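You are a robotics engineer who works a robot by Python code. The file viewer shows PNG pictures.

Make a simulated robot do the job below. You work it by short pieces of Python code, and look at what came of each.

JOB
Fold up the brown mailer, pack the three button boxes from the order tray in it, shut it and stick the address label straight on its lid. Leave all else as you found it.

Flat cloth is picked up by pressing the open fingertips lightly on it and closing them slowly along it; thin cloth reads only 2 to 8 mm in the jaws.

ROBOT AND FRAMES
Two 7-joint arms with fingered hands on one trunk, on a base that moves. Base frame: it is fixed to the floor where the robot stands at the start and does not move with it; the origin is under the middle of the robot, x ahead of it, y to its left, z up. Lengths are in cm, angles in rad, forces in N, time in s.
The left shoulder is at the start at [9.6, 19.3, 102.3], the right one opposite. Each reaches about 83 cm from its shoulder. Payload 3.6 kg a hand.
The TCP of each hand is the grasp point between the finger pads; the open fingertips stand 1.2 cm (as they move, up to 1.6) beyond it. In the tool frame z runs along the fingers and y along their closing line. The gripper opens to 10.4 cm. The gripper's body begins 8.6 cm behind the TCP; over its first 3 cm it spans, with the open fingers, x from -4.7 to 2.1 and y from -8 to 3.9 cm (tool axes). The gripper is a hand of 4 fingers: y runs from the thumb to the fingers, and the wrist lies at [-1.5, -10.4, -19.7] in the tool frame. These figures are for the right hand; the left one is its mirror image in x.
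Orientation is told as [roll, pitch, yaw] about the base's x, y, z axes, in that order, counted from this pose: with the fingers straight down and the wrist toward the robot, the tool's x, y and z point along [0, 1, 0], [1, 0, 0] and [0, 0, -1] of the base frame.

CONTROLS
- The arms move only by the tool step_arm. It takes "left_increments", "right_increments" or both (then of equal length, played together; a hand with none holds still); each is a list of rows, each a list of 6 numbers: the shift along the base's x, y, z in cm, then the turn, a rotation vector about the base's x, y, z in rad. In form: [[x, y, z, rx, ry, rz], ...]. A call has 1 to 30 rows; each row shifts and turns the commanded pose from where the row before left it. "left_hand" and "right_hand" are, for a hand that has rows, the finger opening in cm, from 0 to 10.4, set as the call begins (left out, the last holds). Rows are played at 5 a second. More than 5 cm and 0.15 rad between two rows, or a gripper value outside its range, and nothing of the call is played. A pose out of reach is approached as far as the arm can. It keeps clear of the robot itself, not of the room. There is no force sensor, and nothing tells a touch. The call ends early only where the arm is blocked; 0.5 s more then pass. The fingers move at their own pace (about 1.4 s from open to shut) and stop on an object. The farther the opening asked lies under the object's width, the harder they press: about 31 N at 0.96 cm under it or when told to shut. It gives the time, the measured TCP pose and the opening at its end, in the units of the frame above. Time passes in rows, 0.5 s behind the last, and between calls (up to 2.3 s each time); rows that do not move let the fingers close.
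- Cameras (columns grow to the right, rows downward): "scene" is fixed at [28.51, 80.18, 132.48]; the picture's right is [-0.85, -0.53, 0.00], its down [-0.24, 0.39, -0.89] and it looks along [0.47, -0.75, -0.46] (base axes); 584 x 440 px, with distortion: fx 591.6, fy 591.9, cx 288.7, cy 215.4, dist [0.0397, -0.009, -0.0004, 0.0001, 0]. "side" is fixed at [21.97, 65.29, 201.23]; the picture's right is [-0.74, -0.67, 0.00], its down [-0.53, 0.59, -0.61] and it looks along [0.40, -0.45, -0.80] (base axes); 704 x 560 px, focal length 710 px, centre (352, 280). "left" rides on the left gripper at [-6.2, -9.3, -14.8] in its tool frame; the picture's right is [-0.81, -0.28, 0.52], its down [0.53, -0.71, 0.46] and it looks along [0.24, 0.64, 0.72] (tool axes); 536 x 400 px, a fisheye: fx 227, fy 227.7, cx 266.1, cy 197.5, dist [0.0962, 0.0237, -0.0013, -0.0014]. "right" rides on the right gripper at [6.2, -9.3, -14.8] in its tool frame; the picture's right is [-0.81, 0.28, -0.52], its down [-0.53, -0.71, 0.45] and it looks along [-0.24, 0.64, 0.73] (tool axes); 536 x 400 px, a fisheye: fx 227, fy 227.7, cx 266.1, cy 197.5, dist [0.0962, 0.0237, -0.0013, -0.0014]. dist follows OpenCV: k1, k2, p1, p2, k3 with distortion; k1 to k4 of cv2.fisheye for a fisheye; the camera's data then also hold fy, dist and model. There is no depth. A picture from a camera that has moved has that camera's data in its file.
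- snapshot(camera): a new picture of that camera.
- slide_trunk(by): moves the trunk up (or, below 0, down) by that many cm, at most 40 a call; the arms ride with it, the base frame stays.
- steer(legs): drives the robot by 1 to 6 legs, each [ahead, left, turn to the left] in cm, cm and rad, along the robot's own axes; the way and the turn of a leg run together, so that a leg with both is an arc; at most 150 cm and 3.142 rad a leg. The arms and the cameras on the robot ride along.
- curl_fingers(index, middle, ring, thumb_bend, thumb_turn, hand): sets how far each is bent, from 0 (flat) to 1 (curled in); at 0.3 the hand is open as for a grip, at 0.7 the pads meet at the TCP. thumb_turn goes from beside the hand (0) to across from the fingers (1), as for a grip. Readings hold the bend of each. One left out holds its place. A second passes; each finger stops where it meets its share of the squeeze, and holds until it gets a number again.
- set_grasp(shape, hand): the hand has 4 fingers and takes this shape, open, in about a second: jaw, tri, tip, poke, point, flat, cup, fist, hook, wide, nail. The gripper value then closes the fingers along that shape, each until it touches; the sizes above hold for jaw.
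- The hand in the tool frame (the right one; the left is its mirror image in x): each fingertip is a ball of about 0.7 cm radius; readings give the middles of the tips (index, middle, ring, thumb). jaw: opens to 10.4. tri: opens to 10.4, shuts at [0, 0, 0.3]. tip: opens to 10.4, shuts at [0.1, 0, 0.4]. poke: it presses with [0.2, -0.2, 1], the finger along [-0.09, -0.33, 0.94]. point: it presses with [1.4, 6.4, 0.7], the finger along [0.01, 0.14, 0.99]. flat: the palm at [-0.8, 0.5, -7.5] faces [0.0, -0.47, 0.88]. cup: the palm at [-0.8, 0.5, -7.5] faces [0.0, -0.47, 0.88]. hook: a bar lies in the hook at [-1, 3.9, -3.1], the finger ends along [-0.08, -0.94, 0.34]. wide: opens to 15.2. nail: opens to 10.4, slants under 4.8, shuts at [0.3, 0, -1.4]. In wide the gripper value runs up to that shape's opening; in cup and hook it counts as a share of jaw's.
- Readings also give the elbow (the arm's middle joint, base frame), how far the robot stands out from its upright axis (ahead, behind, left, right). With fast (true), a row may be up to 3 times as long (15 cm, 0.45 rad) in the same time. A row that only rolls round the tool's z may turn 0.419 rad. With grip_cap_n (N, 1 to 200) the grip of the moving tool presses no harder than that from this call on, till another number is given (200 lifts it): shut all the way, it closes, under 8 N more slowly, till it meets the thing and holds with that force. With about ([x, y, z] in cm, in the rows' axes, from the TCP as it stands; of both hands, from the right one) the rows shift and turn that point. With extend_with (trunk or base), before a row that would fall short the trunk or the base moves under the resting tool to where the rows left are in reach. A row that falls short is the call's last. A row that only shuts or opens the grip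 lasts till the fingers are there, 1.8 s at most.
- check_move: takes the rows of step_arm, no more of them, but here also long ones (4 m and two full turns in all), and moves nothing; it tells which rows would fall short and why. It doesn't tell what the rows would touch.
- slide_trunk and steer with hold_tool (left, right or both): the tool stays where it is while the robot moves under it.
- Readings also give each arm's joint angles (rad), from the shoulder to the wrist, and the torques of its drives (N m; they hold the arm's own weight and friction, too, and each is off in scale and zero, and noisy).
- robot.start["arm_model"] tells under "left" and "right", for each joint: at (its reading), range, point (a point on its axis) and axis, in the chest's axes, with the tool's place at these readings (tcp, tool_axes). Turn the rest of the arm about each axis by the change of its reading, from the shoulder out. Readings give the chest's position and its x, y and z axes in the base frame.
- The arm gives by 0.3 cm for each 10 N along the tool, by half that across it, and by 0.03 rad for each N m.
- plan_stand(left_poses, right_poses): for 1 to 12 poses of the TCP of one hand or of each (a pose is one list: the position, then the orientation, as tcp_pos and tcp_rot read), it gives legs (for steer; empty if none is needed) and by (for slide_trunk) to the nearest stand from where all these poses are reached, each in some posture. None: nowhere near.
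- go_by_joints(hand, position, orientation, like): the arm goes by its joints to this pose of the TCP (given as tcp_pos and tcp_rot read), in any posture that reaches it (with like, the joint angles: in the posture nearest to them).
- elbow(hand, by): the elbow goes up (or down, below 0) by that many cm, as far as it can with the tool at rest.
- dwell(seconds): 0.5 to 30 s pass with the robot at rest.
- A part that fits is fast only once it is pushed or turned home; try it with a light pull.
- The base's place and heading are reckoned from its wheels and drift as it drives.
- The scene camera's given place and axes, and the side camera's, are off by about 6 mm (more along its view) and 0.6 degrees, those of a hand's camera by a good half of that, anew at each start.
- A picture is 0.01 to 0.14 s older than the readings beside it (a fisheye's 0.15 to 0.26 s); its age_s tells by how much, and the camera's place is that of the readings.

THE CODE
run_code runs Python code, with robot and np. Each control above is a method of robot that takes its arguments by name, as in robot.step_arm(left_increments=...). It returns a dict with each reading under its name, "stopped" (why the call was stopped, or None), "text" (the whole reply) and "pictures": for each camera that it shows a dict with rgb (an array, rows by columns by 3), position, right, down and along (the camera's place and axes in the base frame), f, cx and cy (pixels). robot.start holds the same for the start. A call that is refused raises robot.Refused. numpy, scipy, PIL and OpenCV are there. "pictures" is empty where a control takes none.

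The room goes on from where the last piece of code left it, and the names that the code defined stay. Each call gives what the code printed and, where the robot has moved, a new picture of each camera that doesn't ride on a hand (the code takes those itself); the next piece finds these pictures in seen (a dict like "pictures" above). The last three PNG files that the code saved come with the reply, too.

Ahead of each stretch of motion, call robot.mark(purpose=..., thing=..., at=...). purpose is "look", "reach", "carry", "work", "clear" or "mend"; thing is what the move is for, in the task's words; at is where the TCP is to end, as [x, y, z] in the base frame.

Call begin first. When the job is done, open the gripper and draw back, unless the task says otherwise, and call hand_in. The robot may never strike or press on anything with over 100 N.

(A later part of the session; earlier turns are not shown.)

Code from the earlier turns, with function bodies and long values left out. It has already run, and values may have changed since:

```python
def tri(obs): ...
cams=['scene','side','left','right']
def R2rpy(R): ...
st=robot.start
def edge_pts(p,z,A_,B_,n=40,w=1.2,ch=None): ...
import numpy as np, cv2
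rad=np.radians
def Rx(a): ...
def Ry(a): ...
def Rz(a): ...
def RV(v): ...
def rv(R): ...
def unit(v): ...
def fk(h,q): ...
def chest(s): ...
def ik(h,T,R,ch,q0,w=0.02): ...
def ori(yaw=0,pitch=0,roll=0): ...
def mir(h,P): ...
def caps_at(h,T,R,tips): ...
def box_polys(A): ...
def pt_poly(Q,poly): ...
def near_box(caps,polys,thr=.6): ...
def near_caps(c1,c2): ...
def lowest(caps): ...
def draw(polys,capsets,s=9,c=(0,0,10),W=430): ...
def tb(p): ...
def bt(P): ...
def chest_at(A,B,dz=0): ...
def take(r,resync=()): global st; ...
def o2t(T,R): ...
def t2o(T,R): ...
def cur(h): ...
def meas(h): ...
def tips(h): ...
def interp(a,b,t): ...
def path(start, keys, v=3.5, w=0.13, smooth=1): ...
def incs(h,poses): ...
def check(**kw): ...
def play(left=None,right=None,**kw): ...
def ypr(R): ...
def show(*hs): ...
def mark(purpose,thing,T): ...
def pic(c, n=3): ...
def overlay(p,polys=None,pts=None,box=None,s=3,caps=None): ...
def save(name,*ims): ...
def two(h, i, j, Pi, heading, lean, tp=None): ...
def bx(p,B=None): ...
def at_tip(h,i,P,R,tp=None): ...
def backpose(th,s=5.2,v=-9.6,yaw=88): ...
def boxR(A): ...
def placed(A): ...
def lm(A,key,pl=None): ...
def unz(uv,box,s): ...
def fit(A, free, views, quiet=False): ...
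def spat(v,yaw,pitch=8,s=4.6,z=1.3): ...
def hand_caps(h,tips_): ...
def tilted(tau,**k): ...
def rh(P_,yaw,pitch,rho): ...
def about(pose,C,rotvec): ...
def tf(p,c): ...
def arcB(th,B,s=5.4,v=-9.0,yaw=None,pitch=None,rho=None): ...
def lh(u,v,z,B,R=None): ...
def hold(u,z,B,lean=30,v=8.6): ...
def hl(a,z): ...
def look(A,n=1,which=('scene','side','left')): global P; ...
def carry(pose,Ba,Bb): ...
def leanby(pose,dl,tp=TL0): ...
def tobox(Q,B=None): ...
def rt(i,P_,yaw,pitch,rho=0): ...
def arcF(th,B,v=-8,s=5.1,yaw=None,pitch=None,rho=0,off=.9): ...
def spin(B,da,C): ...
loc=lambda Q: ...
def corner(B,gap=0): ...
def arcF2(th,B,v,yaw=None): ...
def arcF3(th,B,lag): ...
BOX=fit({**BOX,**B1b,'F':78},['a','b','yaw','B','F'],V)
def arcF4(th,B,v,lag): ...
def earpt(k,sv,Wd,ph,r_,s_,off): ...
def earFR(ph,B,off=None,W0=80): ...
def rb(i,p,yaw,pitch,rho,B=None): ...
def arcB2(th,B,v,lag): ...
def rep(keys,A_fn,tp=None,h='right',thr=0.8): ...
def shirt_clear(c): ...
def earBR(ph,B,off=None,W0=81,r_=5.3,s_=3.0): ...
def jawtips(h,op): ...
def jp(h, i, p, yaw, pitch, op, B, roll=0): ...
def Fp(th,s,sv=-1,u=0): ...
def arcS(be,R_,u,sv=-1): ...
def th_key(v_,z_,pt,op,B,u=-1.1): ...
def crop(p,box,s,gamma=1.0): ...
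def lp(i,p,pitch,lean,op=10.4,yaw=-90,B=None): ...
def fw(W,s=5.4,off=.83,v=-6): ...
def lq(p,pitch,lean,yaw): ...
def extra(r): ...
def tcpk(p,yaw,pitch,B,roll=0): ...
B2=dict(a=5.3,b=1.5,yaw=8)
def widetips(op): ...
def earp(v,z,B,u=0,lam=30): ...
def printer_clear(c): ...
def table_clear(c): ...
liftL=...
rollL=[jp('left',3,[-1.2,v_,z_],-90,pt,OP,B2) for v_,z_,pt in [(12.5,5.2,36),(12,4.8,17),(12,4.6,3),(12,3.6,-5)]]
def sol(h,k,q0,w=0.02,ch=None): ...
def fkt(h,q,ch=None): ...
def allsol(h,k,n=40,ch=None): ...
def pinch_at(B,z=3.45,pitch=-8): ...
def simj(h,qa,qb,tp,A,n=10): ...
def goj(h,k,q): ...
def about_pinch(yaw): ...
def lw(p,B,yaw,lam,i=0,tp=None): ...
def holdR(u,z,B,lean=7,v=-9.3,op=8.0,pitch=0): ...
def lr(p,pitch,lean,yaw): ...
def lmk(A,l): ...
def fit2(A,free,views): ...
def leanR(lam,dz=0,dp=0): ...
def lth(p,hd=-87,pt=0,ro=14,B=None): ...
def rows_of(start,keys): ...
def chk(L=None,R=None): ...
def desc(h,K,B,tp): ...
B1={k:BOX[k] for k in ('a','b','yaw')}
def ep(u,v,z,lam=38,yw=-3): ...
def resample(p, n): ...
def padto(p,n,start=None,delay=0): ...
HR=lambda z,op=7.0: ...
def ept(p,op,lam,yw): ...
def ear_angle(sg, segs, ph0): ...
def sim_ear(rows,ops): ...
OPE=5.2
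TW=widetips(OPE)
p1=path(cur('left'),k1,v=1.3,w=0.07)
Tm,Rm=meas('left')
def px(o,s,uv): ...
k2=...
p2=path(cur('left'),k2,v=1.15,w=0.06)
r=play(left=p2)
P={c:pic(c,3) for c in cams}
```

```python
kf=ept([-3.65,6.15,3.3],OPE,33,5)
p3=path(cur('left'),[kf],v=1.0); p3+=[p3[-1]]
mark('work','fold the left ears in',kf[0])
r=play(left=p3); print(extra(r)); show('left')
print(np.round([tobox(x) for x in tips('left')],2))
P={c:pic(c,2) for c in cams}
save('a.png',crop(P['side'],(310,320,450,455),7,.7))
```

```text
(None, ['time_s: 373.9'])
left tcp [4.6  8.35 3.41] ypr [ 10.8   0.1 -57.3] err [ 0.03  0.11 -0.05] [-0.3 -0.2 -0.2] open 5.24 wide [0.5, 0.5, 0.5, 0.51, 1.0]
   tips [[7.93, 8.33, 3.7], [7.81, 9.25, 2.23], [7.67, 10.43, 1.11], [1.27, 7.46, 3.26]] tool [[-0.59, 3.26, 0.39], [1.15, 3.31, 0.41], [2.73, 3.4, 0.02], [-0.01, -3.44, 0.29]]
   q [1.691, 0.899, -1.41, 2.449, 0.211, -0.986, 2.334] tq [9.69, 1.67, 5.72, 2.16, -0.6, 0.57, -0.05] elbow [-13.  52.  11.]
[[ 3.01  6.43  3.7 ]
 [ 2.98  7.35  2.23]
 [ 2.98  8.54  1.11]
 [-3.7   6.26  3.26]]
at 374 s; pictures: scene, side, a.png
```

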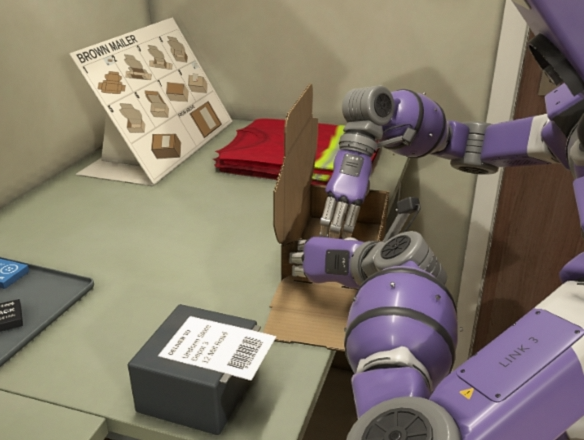

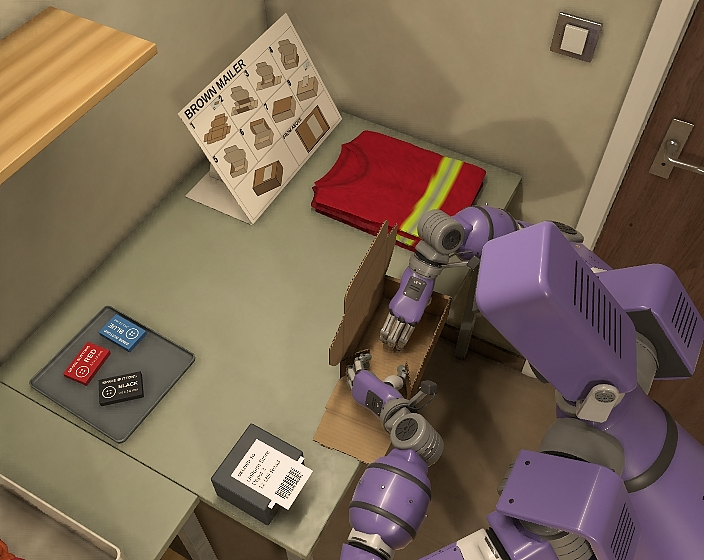

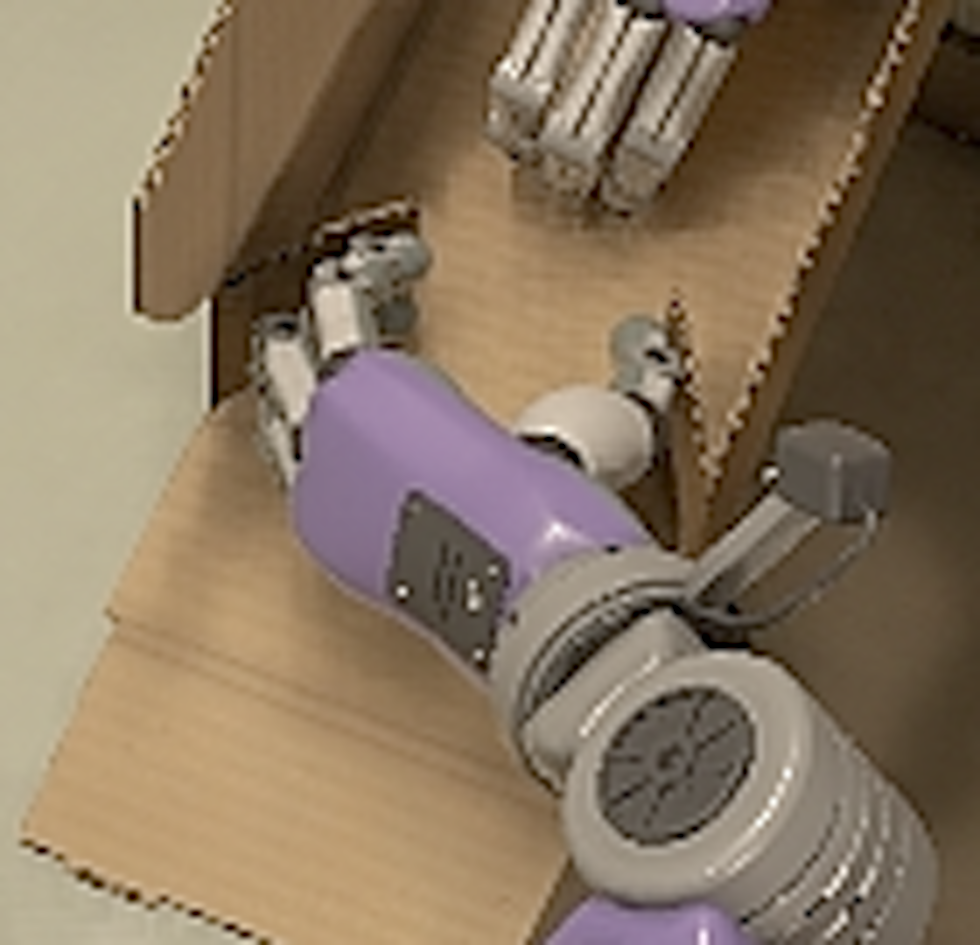

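```python
A=fit2(dict(BOX,eBL=145,eFL=150),['eBL','eFL','F','B'],[(P['side'],(310,320),7,[(('eBL',3),(412,207)),(('eBL',1),(218,290)),(('eFL',1),(712,480)),(('eFL',3),(675,293))])])
A2=fit2(BOX,['a','b','yaw'],[(P['side'],(310,320),7,[(('iL',2),(22,842)),(('oL',2),(105,612)),(('oL',3),(213,405))])])
print(np.round(bx([-6.6,24.7,0],B1),2), np.round(bx([-6.6,24.7,0],A2),2))
BOX.update(eBL=85,eFL=86,F=88,B=92); pl=placed(BOX)
TJ=widetips(4.8)
def lk(p,hd,pt,ro=0): return tcpk(p,hd,pt,B1,ro)
kP=[ept([-3.5,9.5,3.5],OPE,32,3),ept([-3.4,13.5,4.2],OPE,32,-2),lk([-2.2,19.5,5.5],-28,14,-42),lk([-5.3,25.5,4.5],-56,34,-18),lk([-7.6,29.6,0.3],-72,52,-3),lk([-7.7,29.2,-4.6],-76,58),lk([-7.7,27.5,-5.4],-76,58),lk([-7.7,24.9,-5.4],-76,58)]
pP=path(cur('left'),kP,v=2.6,w=0.13); print(len(pP),chk(pP[:30]))
q=np.array(st['left_joint angles'])
for k in pP:
    c=caps_at('left',k[0],k[1],TJ); q=sol('left',k,q)[0]
    print(np.round(tobox(k[0]),1),near_box(c,pl,1.0),printer_clear(c),table_clear(c),np.round(q,2))
```

```text
{'eBL': 148.05, 'eFL': 152.16, 'F': 88.29, 'B': 93.32} res [0.09 0.07 0.2  0.27]
{'a': 5.62, 'b': 1.52, 'yaw': 6.14} res [0.12 0.16 0.25]
[-3.55 25.49  0.  ] [-3.58 25.37  0.  ]
23 ['every row is in reach']
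[-0.3  7.1  3.5] {('index1', 'eBL'): -0.2, ('index2', 'eBL'): 0.5, ('middle1', 'eBL'): -0.7, ('middle2', 'eBL'): -0.3, ('ring1', 'eBL'): 0.1, ('ring2', 'base'): 0.2, ('ring2', 'eBL'): -0.7, ('thumb1', 'eFL'): -0.6, ('thumb2', 'eFL'): -0.5} (12.3, 'wrist') 0.4 [ 1.69  0.91 -1.41  2.46  0.21 -0.98  2.33]
[-0.3  8.3  3.6] {('index1', 'eBL'): -0.7, ('index2', 'eBL'): -0.6, ('middle1', 'eBL'): -0.1, ('middle2', 'eBL'): -0.6, ('ring2', 'base'): 0.3, ('ring2', 'eBL'): -0.7, ('ring2', 'oL'): 0.8, ('thumb1', 'eFL'): 0.6, ('thumb2', 'eFL'): -0.7} (11.4, 'wrist') 0.4 [ 1.69  0.97 -1.41  2.46  0.22 -0.91  2.32]
[-0.2 10.   3.7] {('index1', 'eBL'): 0.7, ('index2', 'eBL'): -0.6, ('middle2', 'eBL'): -0.7, ('ring2', 'base'): 0.5, ('ring2', 'eBL'): -0.5, ('ring2', 'oL'): 0.4, ('thumb2', 'eFL'): -0.6} (10.1, 'flange') 0.6 [ 1.69  1.05 -1.41  2.46  0.26 -0.81  2.3 ]
[-0.1 11.8  4. ] {('index2', 'eBL'): -0.6, ('middle2', 'eBL'): -0.2, ('ring2', 'oL'): 0.7, ('thumb2', 'eFL'): -0.5} (8.4, 'flange') 0.9 [ 1.72  1.14 -1.42  2.45  0.32 -0.69  2.25]
[-0.2 13.5  4.3] {('index2', 'eBL'): 0.6} (6.9, 'flange') 1.2 [ 1.77  1.22 -1.45  2.44  0.41 -0.56  2.14]
[-0.5 14.8  4.6] {} (5.9, 'heel') 1.7 [ 1.84  1.28 -1.51  2.42  0.52 -0.45  1.98]
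[-0.9 16.   4.8] {} (5.1, 'heel') 2.2 [ 1.94  1.33 -1.6   2.4   0.69 -0.36  1.74]
[-1.3 17.2  5. ] {} (4.5, 'heel') 2.7 [ 2.06  1.37 -1.7   2.38  0.95 -0.29  1.4 ]
[-1.8 18.3  5.3] {} (4.1, 'heel') 3.2 [ 2.13  1.4  -1.75  2.36  1.34 -0.27  0.93]
[-2.2 19.5  5.4] {} (3.9, 'heel') 3.6 [ 2.11  1.44 -1.71  2.35  1.66 -0.28  0.5 ]
[-2.8 20.7  5.3] {} (3.7, 'palm') 3.7 [ 2.07  1.49 -1.68  2.34  1.92 -0.29  0.11]
[-3.4 21.9  5.1] {} (3.7, 'palm') 3.6 [ 2.03  1.53 -1.66  2.34  2.2  -0.29 -0.3 ]
[-4.1 23.1  4.9] {} (3.9, 'palm') 3.6 [ 2.03  1.58 -1.68  2.33  2.45 -0.32 -0.69]
[-4.7 24.3  4.7] {} (4.2, 'palm') 3.7 [ 2.05  1.62 -1.72  2.32  2.64 -0.37 -1.01]
[-5.3 25.5  4.2] {} (4.5, 'palm') 3.8 [ 2.09  1.66 -1.8   2.3   2.82 -0.44 -1.33]
[-6.1 26.9  3.1] {} (4.7, 'palm') 3.7 [ 2.67  1.76 -2.41  2.26  2.83 -0.55 -1.52]
[-6.8 28.2  1.7] {} (5.5, 'ring1') 2.9 [ 2.77  1.86 -2.54  2.22  2.83 -0.67 -1.67]
[-7.4 29.2  0. ] {} (6.3, 'ring1') 1.9 [ 2.74  1.93 -2.54  2.19  2.83 -0.75 -1.79]
[-7.6 29.4 -2.1] {} (7.3, 'ring1') 1.1 [ 2.7   1.95 -2.54  2.18  2.83 -0.78 -1.88]
[-7.7 28.8 -4.2] {} (8.5, 'palm') 1.1 [ 2.66  1.94 -2.54  2.19  2.83 -0.75 -1.93]
[-7.7 27.3 -5.2] {} (9.0, 'palm') 1.0 [ 2.63  1.9  -2.54  2.23  2.83 -0.69 -1.95]
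[-7.7 25.6 -5.4] {('middle1', 'iL'): 0.3, ('middle2', 'iL'): -0.1, ('ring2', 'iL'): 0.7} (9.0, 'palm') 0.8 [ 2.61  1.86 -2.54  2.28  2.83 -0.61 -1.94]
[-7.7 24.9 -5.4] {('middle1', 'iL'): -0.2, ('middle2', 'iL'): -0.6, ('ring1', 'iL'): 0.6, ('ring2', 'iL'): 0.2} (9.1, 'palm') 0.7 [ 2.61  1.84 -2.54  2.29  2.83 -0.58 -1.94]
at 374 s; pictures: scene, side
```

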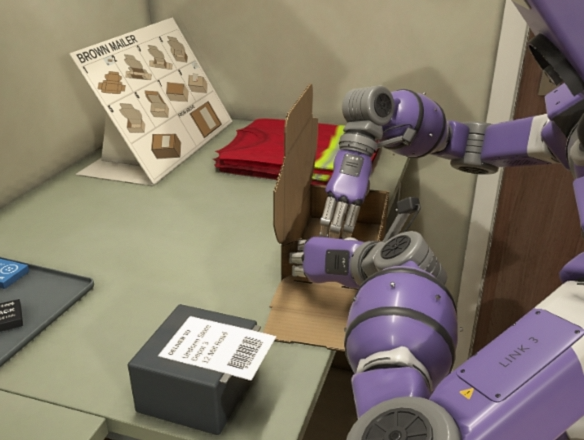

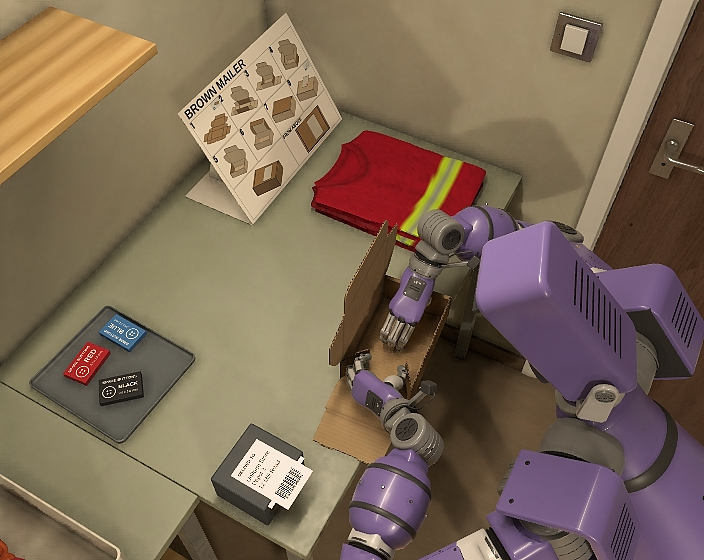

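```python
def reB(K,Bo,Bn): return [(bx(tobox(k[0],Bo),Bn),Rz(rad(Bn['yaw']-Bo['yaw']))@k[1]) for k in K]
liftL1=reB(liftL,B2,B1); rollL1=reB(rollL,B2,B1)
kP=[ept([-3.5,9.5,3.5],OPE,32,3),ept([-3.4,13.5,4.2],OPE,32,-2),lk([-2.2,19.5,5.5],-28,14,-42),lk([-5.3,25.5,4.5],-56,34,-18),lk([-7.6,29.6,0.3],-72,52,-3),lk([-7.7,29.2,-4.9],-76,58),lk([-7.7,27.5,-5.7],-76,58),lk([-7.7,24.9,-5.5],-76,58)]
kLift=[lk([-7.6,24.8,-1.8],-76,57.5),lk([-6.5,24.5,0.4],-77,56)]+liftL1[1:]
print(chk(kP+kLift+rollL1+[lk([-1.2,10.85,3.4],-90,-5)]))
r=robot.check_move(left_increments=rows_of(cur('left'),kP)); print(r['text'])
# flap angle along the lift
def flap_angle(c,th0):
    for th in np.arange(th0,100,1.0):
        A=dict(BOX); A.update(oL=th,iL=0); p_=placed(A); nb=near_box(c,{n:p_[n] for n in('oL','iL')},0.05)
        if not nb: return th
th=0
for k in path(kP[-1],kLift,v=2.2):
    c=caps_at('left',k[0],k[1],TJ); th=flap_angle(c,th); A=dict(BOX); A.update(oL=th,iL=0); p_=placed(A)
    print(np.round(tobox(k[0]),1),th,near_box(c,{n:p_[n] for n in('oL','iL','dL','lid','F')},0.7),table_clear(c),printer_clear(c))
```

```text
['every row is in reach']
every row is in reach
left fingertips at the last pose, as now bent (base frame): [[51.8, 21.7, 77.3], [53.3, 22.6, 77.3], [54.5, 23.8, 77.6], [50.4, 25.1, 71.7]]
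[-7.7 24.9 -5. ] 7.0 {('middle1', 'iL'): 0.1, ('middle2', 'iL'): 0.2} 0.7 (8.8, 'palm')
[-7.6 24.8 -3.6] 13.0 {('middle1', 'iL'): 0.2, ('middle2', 'iL'): 0.3} 0.6 (8.1, 'palm')
[-7.5 24.8 -2. ] 19.0 {('middle1', 'iL'): 0.2, ('middle2', 'iL'): 0.3} 0.6 (7.2, 'palm')
[-7.  24.7 -0.7] 22.0 {('middle1', 'iL'): 0.1, ('middle2', 'iL'): 0.1} 1.3 (6.4, 'palm')
[-6.6 24.4  0.5] 27.0 {('index2', 'iL'): 0.6, ('middle1', 'iL'): 0.3, ('middle2', 'iL'): 0.1} 2.3 (5.8, 'palm')
[-6.2 23.9  1.9] 33.0 {('index1', 'iL'): 0.7, ('index2', 'iL'): 0.5, ('middle1', 'iL'): 0.3, ('middle2', 'iL'): 0.1} 2.8 (5.5, 'palm')
[-5.7 23.2  3.4] 40.0 {('index1', 'iL'): 0.7, ('index2', 'iL'): 0.5, ('middle1', 'iL'): 0.4, ('middle2', 'iL'): 0.1} 2.3 (5.2, 'palm')
[-4.9 22.2  4.9] 49.0 {('middle1', 'iL'): 0.5, ('middle2', 'iL'): 0.2} 2.3 (4.4, 'wrist')
[-4.  21.   6.3] 57.0 {('middle1', 'iL'): 0.6, ('middle2', 'iL'): 0.2} 3.1 (3.3, 'wrist')
[-3.2 19.9  7.2] 63.0 {('index2', 'iL'): 0.6, ('middle1', 'iL'): 0.6, ('middle2', 'iL'): 0.1, ('ring2', 'iL'): 0.6} 4.0 (3.1, 'wrist')
[-2.6 18.7  8. ] 70.0 {('index2', 'iL'): 0.6, ('middle2', 'iL'): 0.3} 4.8 (3.4, 'wrist')
[-2.  17.5  8.6] 76.0 {('index2', 'iL'): 0.4, ('middle2', 'iL'): 0.2, ('ring2', 'iL'): 0.6} 5.4 (4.0, 'wrist')
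[-1.5 16.3  9. ] 83.0 {('index2', 'iL'): 0.4, ('middle2', 'iL'): 0.2, ('ring2', 'iL'): 0.6} 5.9 (4.6, 'wrist')
[-1.2 15.3  9.2] 88.0 {('index2', 'iL'): 0.3, ('middle2', 'iL'): 0.1, ('ring2', 'iL'): 0.5} 6.1 (5.0, 'wrist')
[-1.1 15.   9.3] 90.0 {('index2', 'iL'): 0.4, ('middle2', 'iL'): 0.2, ('ring2', 'iL'): 0.6} 6.2 (5.2, 'wrist')
at 374 s; pictures: scene, side
```

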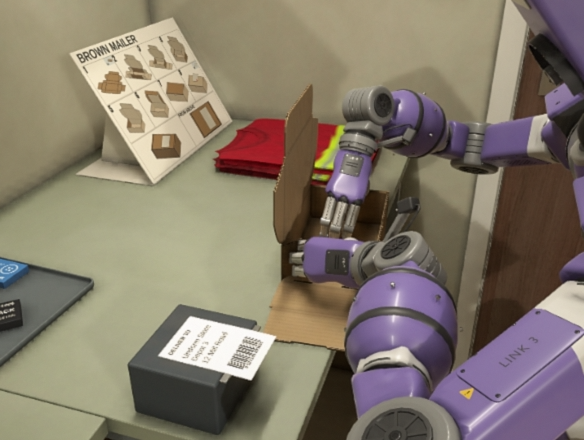

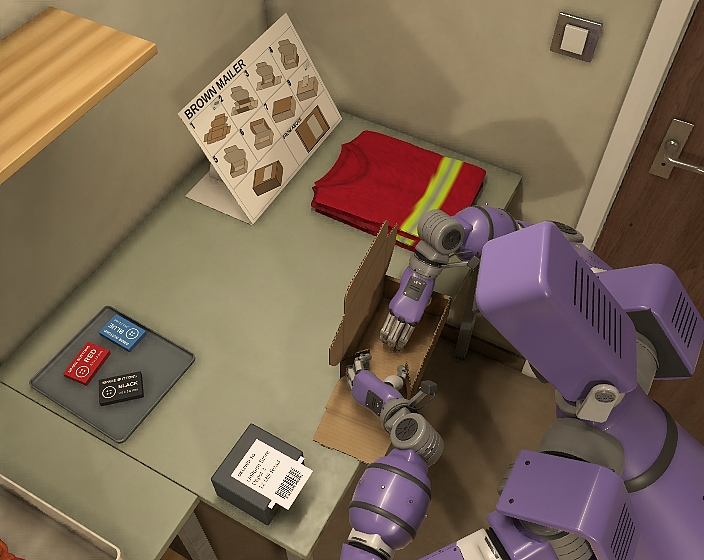

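```python
pP=path(cur('left'),kP[:6],v=2.6,w=0.13); print(len(pP),chk(pP))
mark('reach','left side flap of the mailer',pP[-1][0])
r=play(left=pP[:6]); print(extra(r))
r=play(left=pP[6:],left_hand=4.8); print(extra(r)); show()
print(np.round([tobox(x) for x in tips('left')],2))
look(BOX,3,('scene','side','left'))
```

```text
22 ['every row is in reach']
(None, ['time_s: 375.5'])
(None, ['time_s: 381.0'])
left tcp [-4.81 29.84 -4.8 ] ypr [-70.1  58.   -0.2] err [ 0.3  -0.01  0.1 ] [-0.   0.1 -0.2] open 4.85 wide [0.52, 0.52, 0.51, 0.5, 1.0]
   tips [[-4.67, 27.84, -2.37], [-3.13, 28.45, -2.39], [-1.67, 29.13, -2.1], [-5.26, 31.24, -7.67]] tool [[-0.55, 3.08, 0.35], [1.11, 3.04, 0.32], [2.71, 3.21, 0.04], [0.06, -3.21, 0.28]]
   q [0.265, 0.525, 0.36, 1.899, 2.244, -1.342, -1.497] tq [3.03, 5.71, 3.87, 4.18, 0.81, 0.22, 0.17] elbow [-39.  46.  -4.]
right tcp [ 5.1  -2.43  1.24] ypr [92.3  0.6 -7.6] err [-0.21  0.12  1.29] [-0.7 -0.7  0.1] open 6.9 jaw [0.43, 0.43, 0.43, 0.43, 1.0]
   tips [[4.47, 1.74, 0.85], [6.17, 1.83, 1.04], [7.66, 1.98, 1.69], [5.33, -6.81, 0.95]] tool [[0.52, 4.18, 0.37], [-1.19, 4.21, 0.41], [-2.76, 4.31, -0.04], [-0.02, -4.39, 0.25]]
   q [1.457, 0.836, -0.634, 2.011, 1.585, -1.468, -0.728] tq [3.96, 3.1, -1.53, 0.21, -0.98, -0.59, -0.3] elbow [-15. -31.   8.]
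[[-7.47 27.16 -2.37]
 [-5.87 27.6  -2.39]
 [-4.35 28.12 -2.1 ]
 [-7.69 30.6  -7.67]]
at 381 s; pictures: scene, side, a.png, b.png, c.png
```

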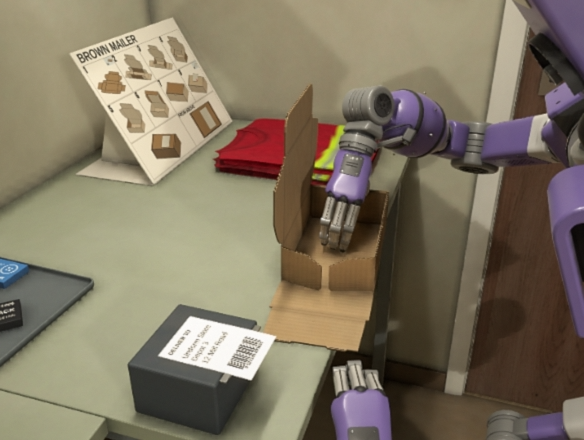

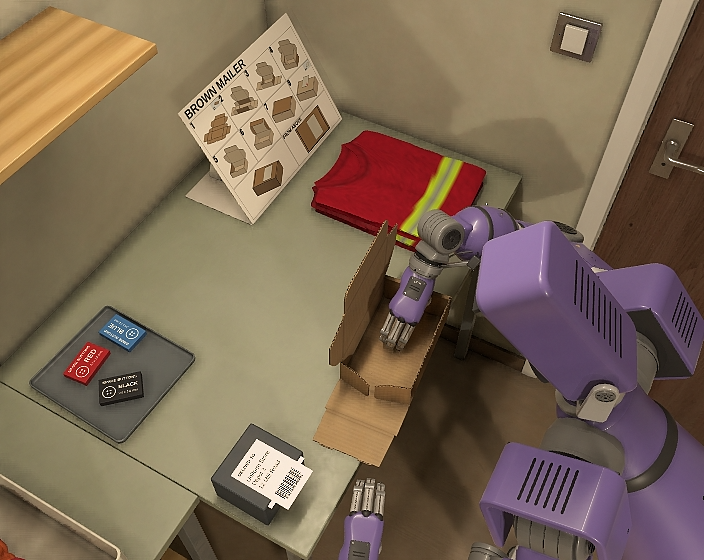

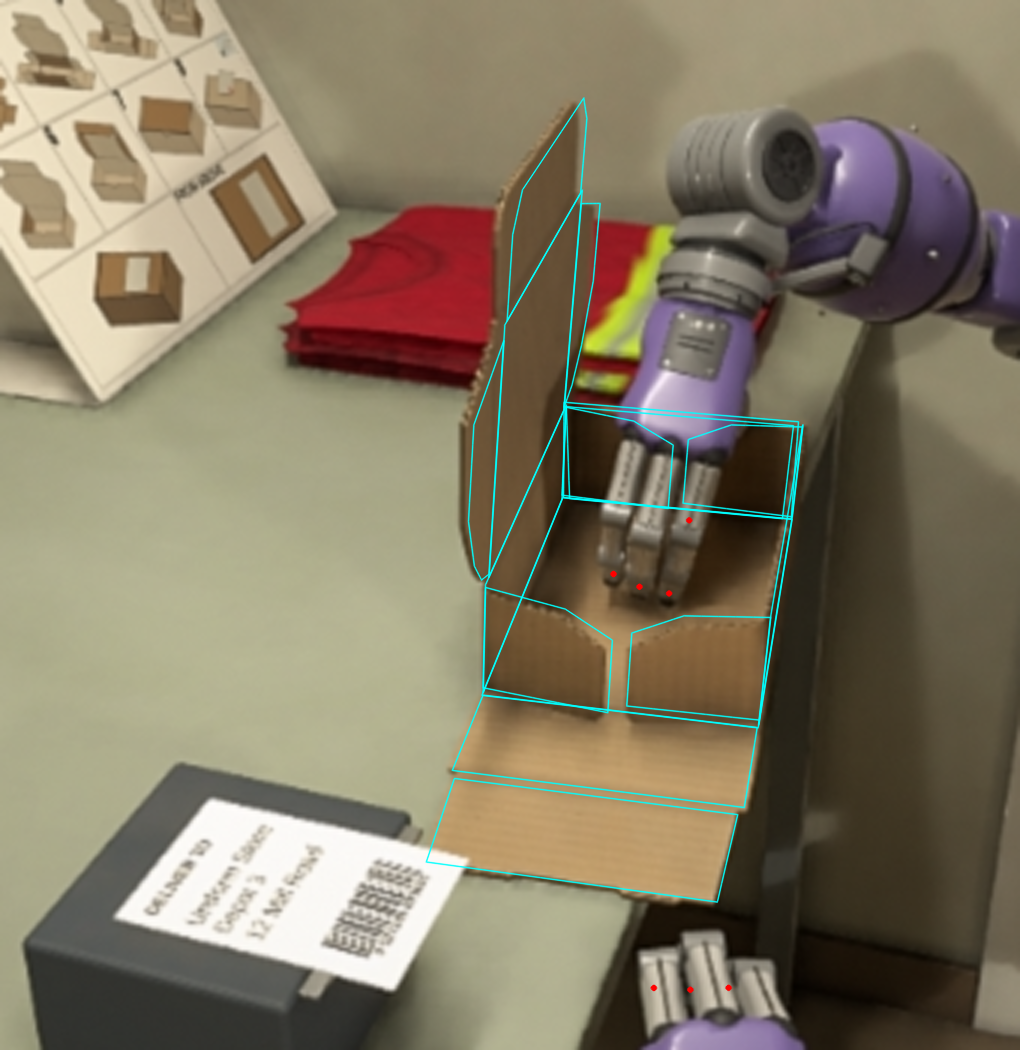

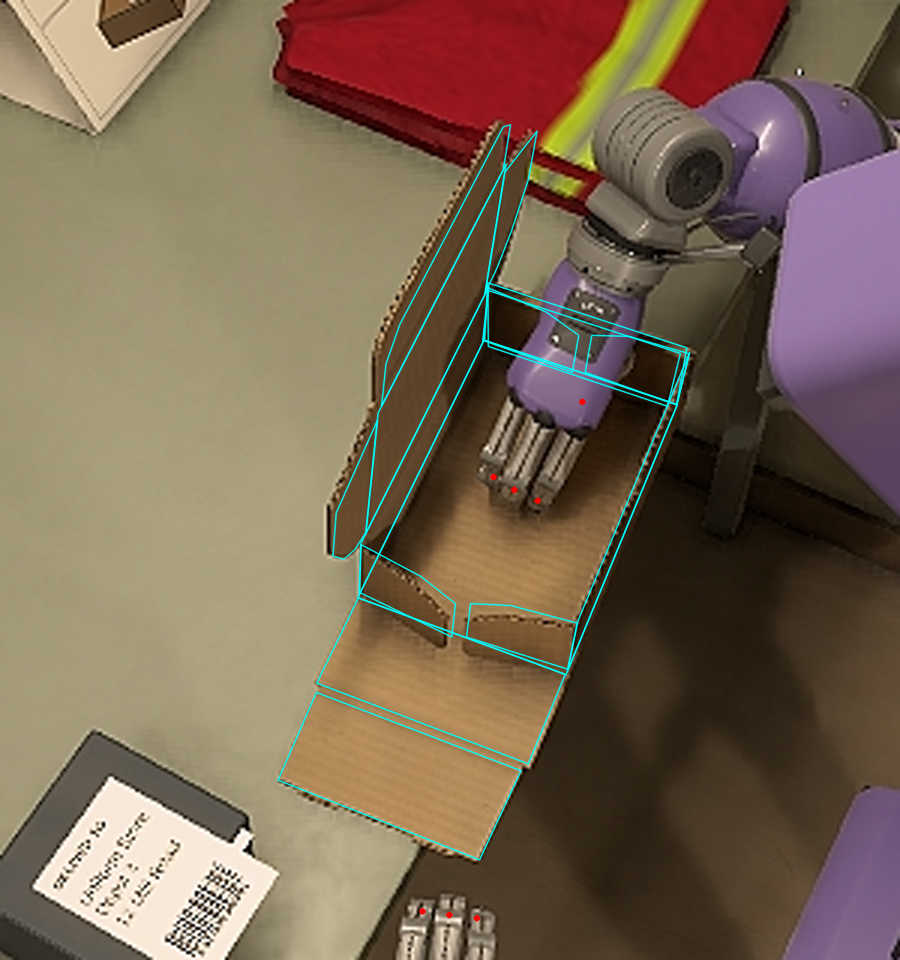

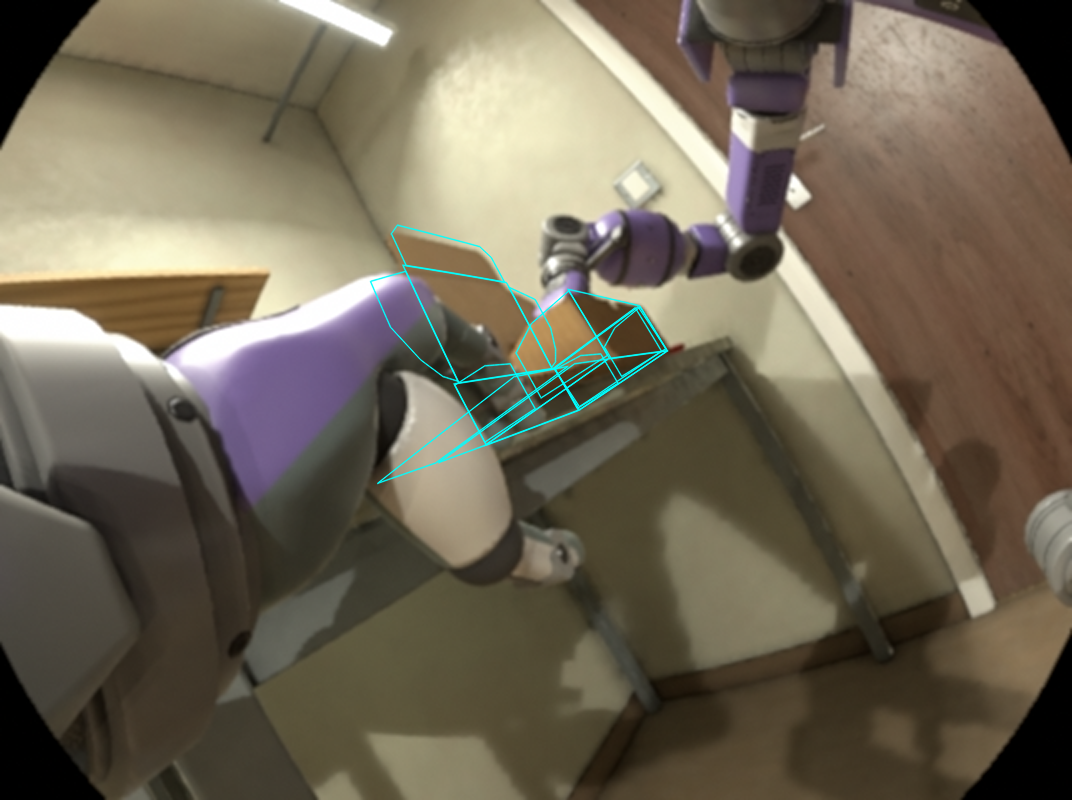

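```python
kU=[lk([-7.85,27.5,-5.7],-76,58),lk([-7.85,25.0,-5.5],-76,58),lk([-7.8,24.8,-1.8],-76,57.5),lk([-6.6,24.5,0.4],-77,56)]+liftL1[1:3]
pU=path(cur('left'),kU,v=1.6,w=0.1); print(len(pU),chk(pU))
mark('work','raise the left side wall',liftL1[-1][0])
r=play(left=pU); print(extra(r)); show()
print(np.round([tobox(x) for x in tips('left')],2))
BOX.update(oL=55,iL=0); look(BOX,3,('scene','side','right'))
```

```text
16 ['every row is in reach']
(None, ['time_s: 384.7'])
left tcp [-0.16 22.26  6.6 ] ypr [-78.9  45.7  -0.5] err [0.33 0.12 0.1 ] [ 0.2  0.4 -0.3] open 4.83 wide [0.52, 0.51, 0.51, 0.5, 1.0]
   tips [[-0.24, 19.8, 8.57], [1.39, 19.94, 8.54], [2.94, 20.54, 8.86], [-0.49, 24.27, 4.11]] tool [[-0.55, 3.08, 0.35], [1.08, 3.19, 0.48], [2.71, 3.21, 0.04], [0.06, -3.21, 0.28]]
   q [0.721, 0.813, 0.049, 2.136, 2.086, -1.11, -0.939] tq [7.13, 5.06, 4.51, 3.4, 0.62, 0.77, 0.01] elbow [-28.  52.   1.]
right tcp [ 5.1  -2.42  1.24] ypr [92.3  0.6 -7.6] err [-0.2   0.13  1.29] [-0.7 -0.7  0.1] open 6.9 jaw [0.43, 0.43, 0.43, 0.43, 1.0]
   tips [[4.47, 1.75, 0.85], [6.17, 1.84, 1.04], [7.66, 1.99, 1.69], [5.33, -6.8, 0.95]] tool [[0.52, 4.18, 0.37], [-1.19, 4.21, 0.41], [-2.76, 4.31, -0.04], [-0.02, -4.39, 0.25]]
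   q [1.461, 0.836, -0.634, 2.011, 1.587, -1.47, -0.726] tq [3.51, 3.39, -1.02, 0.07, -0.84, -0.56, -0.18] elbow [-15. -31.   8.]
[[-3.91 18.7   8.57]
 [-2.27 18.66  8.54]
 [-0.67 19.09  8.86]
 [-3.69 23.17  4.11]]
at 385 s; pictures: scene, side, a.png, b.png, c.png
```

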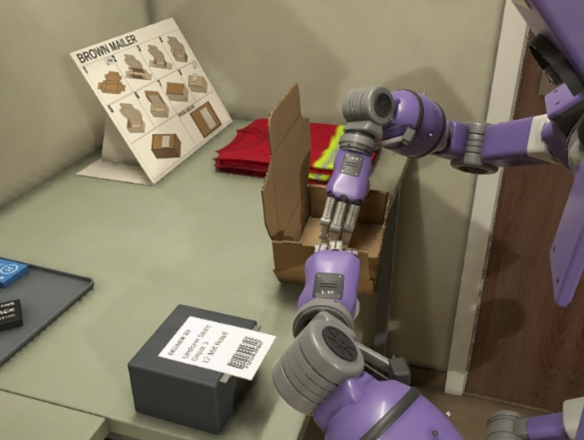

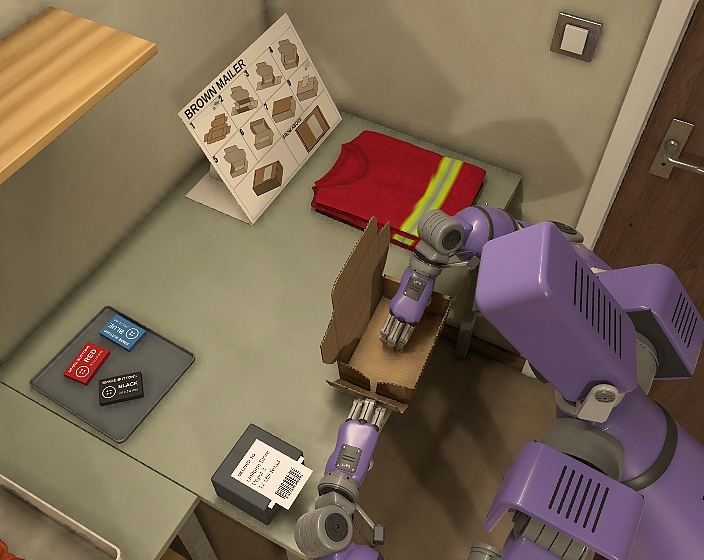

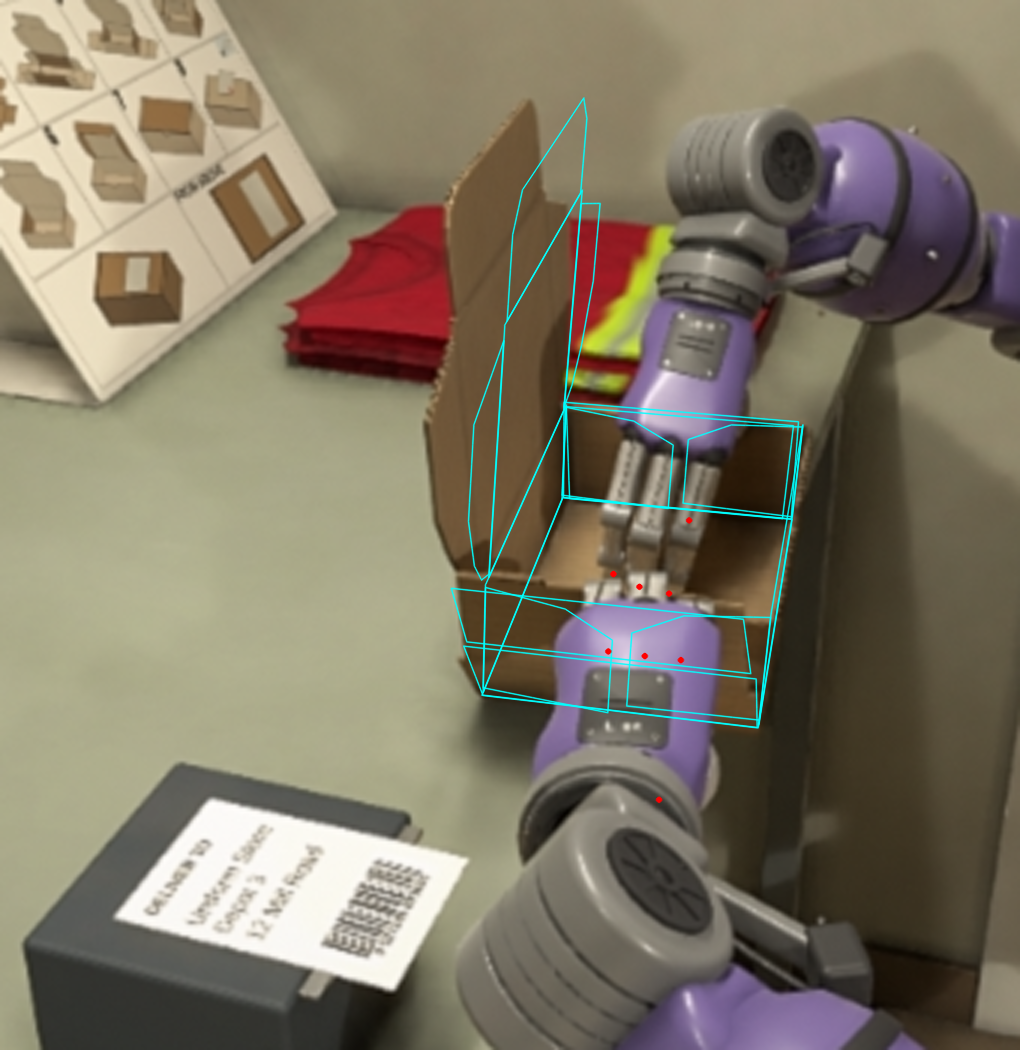

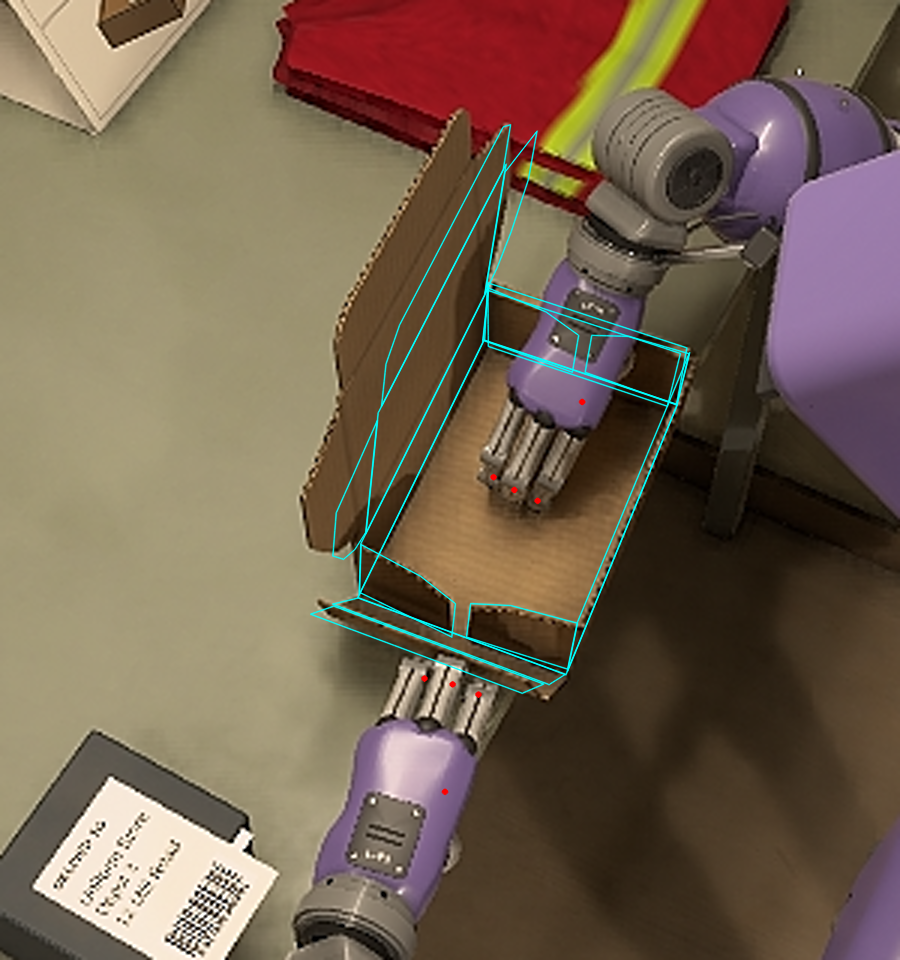

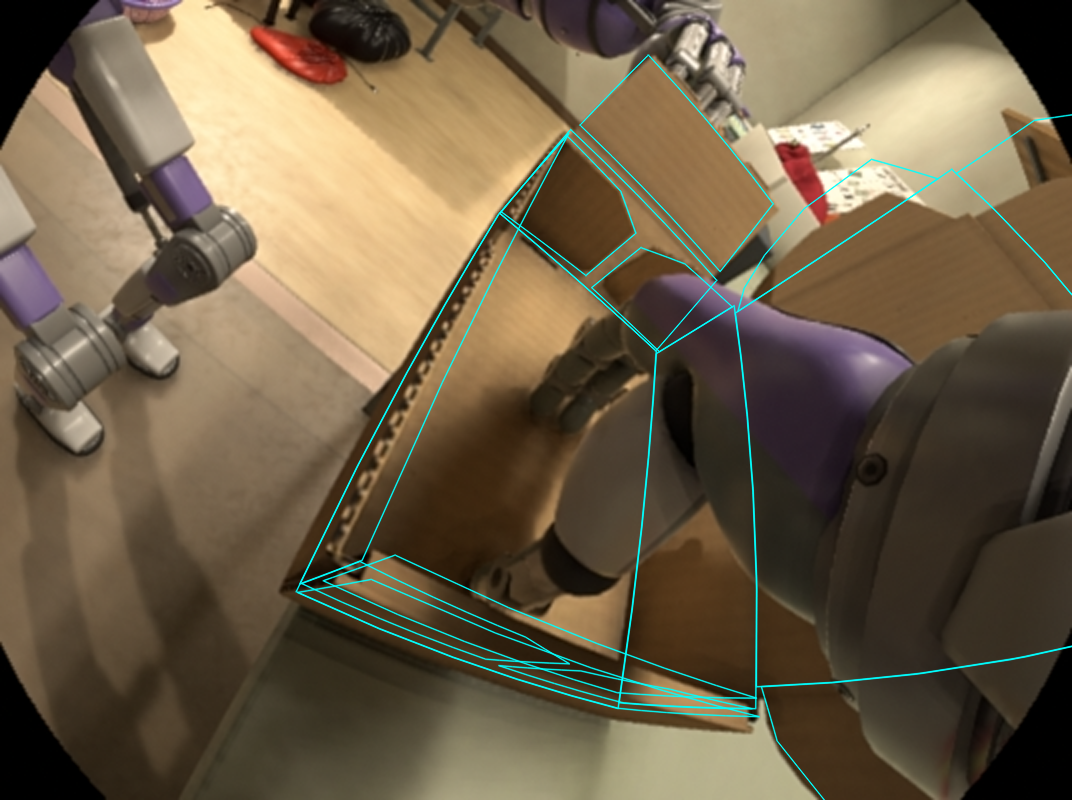

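```python
pU=path(cur('left'),liftL1[3:],v=1.5,w=0.1); print(len(pU),chk(pU))
mark('work','raise the left side wall',liftL1[-1][0])
r=play(left=pU); print(extra(r)); show()
print(np.round([tobox(x) for x in tips('left')],2))
BOX.update(oL=85,iL=10,B=87,F=85,eBL=89,eFL=89); look(BOX,3,('scene','side','right'))
```

```text
7 ['every row is in reach']
(None, ['time_s: 386.4'])
left tcp [ 3.19 16.62  9.44] ypr [-84.2  40.   -0.1] err [0.25 0.22 0.15] [ 0.   0.  -0.3] open 4.84 wide [0.52, 0.5, 0.51, 0.5, 1.0]
   tips [[2.9, 14.0, 11.15], [4.57, 13.95, 11.11], [6.14, 14.42, 11.47], [3.02, 18.9, 7.16]] tool [[-0.55, 3.08, 0.35], [1.11, 3.22, 0.52], [2.71, 3.21, 0.04], [0.06, -3.21, 0.28]]
   q [1.141, 0.747, -0.276, 2.053, 1.934, -1.141, -0.733] tq [8.98, 4.03, 5.28, 2.7, 0.5, 0.84, 0.06] elbow [-18.  50.   3.]
right tcp [ 5.1  -2.43  1.24] ypr [92.3  0.6 -7.6] err [-0.21  0.12  1.29] [-0.7 -0.7  0.1] open 6.9 jaw [0.43, 0.43, 0.43, 0.43, 1.0]
   tips [[4.47, 1.74, 0.85], [6.17, 1.83, 1.04], [7.66, 1.98, 1.69], [5.33, -6.81, 0.95]] tool [[0.52, 4.18, 0.37], [-1.19, 4.21, 0.41], [-2.76, 4.31, -0.04], [-0.02, -4.39, 0.25]]
   q [1.461, 0.836, -0.634, 2.011, 1.587, -1.47, -0.726] tq [4.29, 3.34, -1.54, 0.34, -1.01, -0.66, -0.14] elbow [-15. -31.   8.]
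[[-1.39 12.59 11.15]
 [ 0.27 12.37 11.11]
 [ 1.87 12.68 11.47]
 [-0.76 17.45  7.16]]
at 386 s; pictures: scene, side, a.png, b.png, c.png
```

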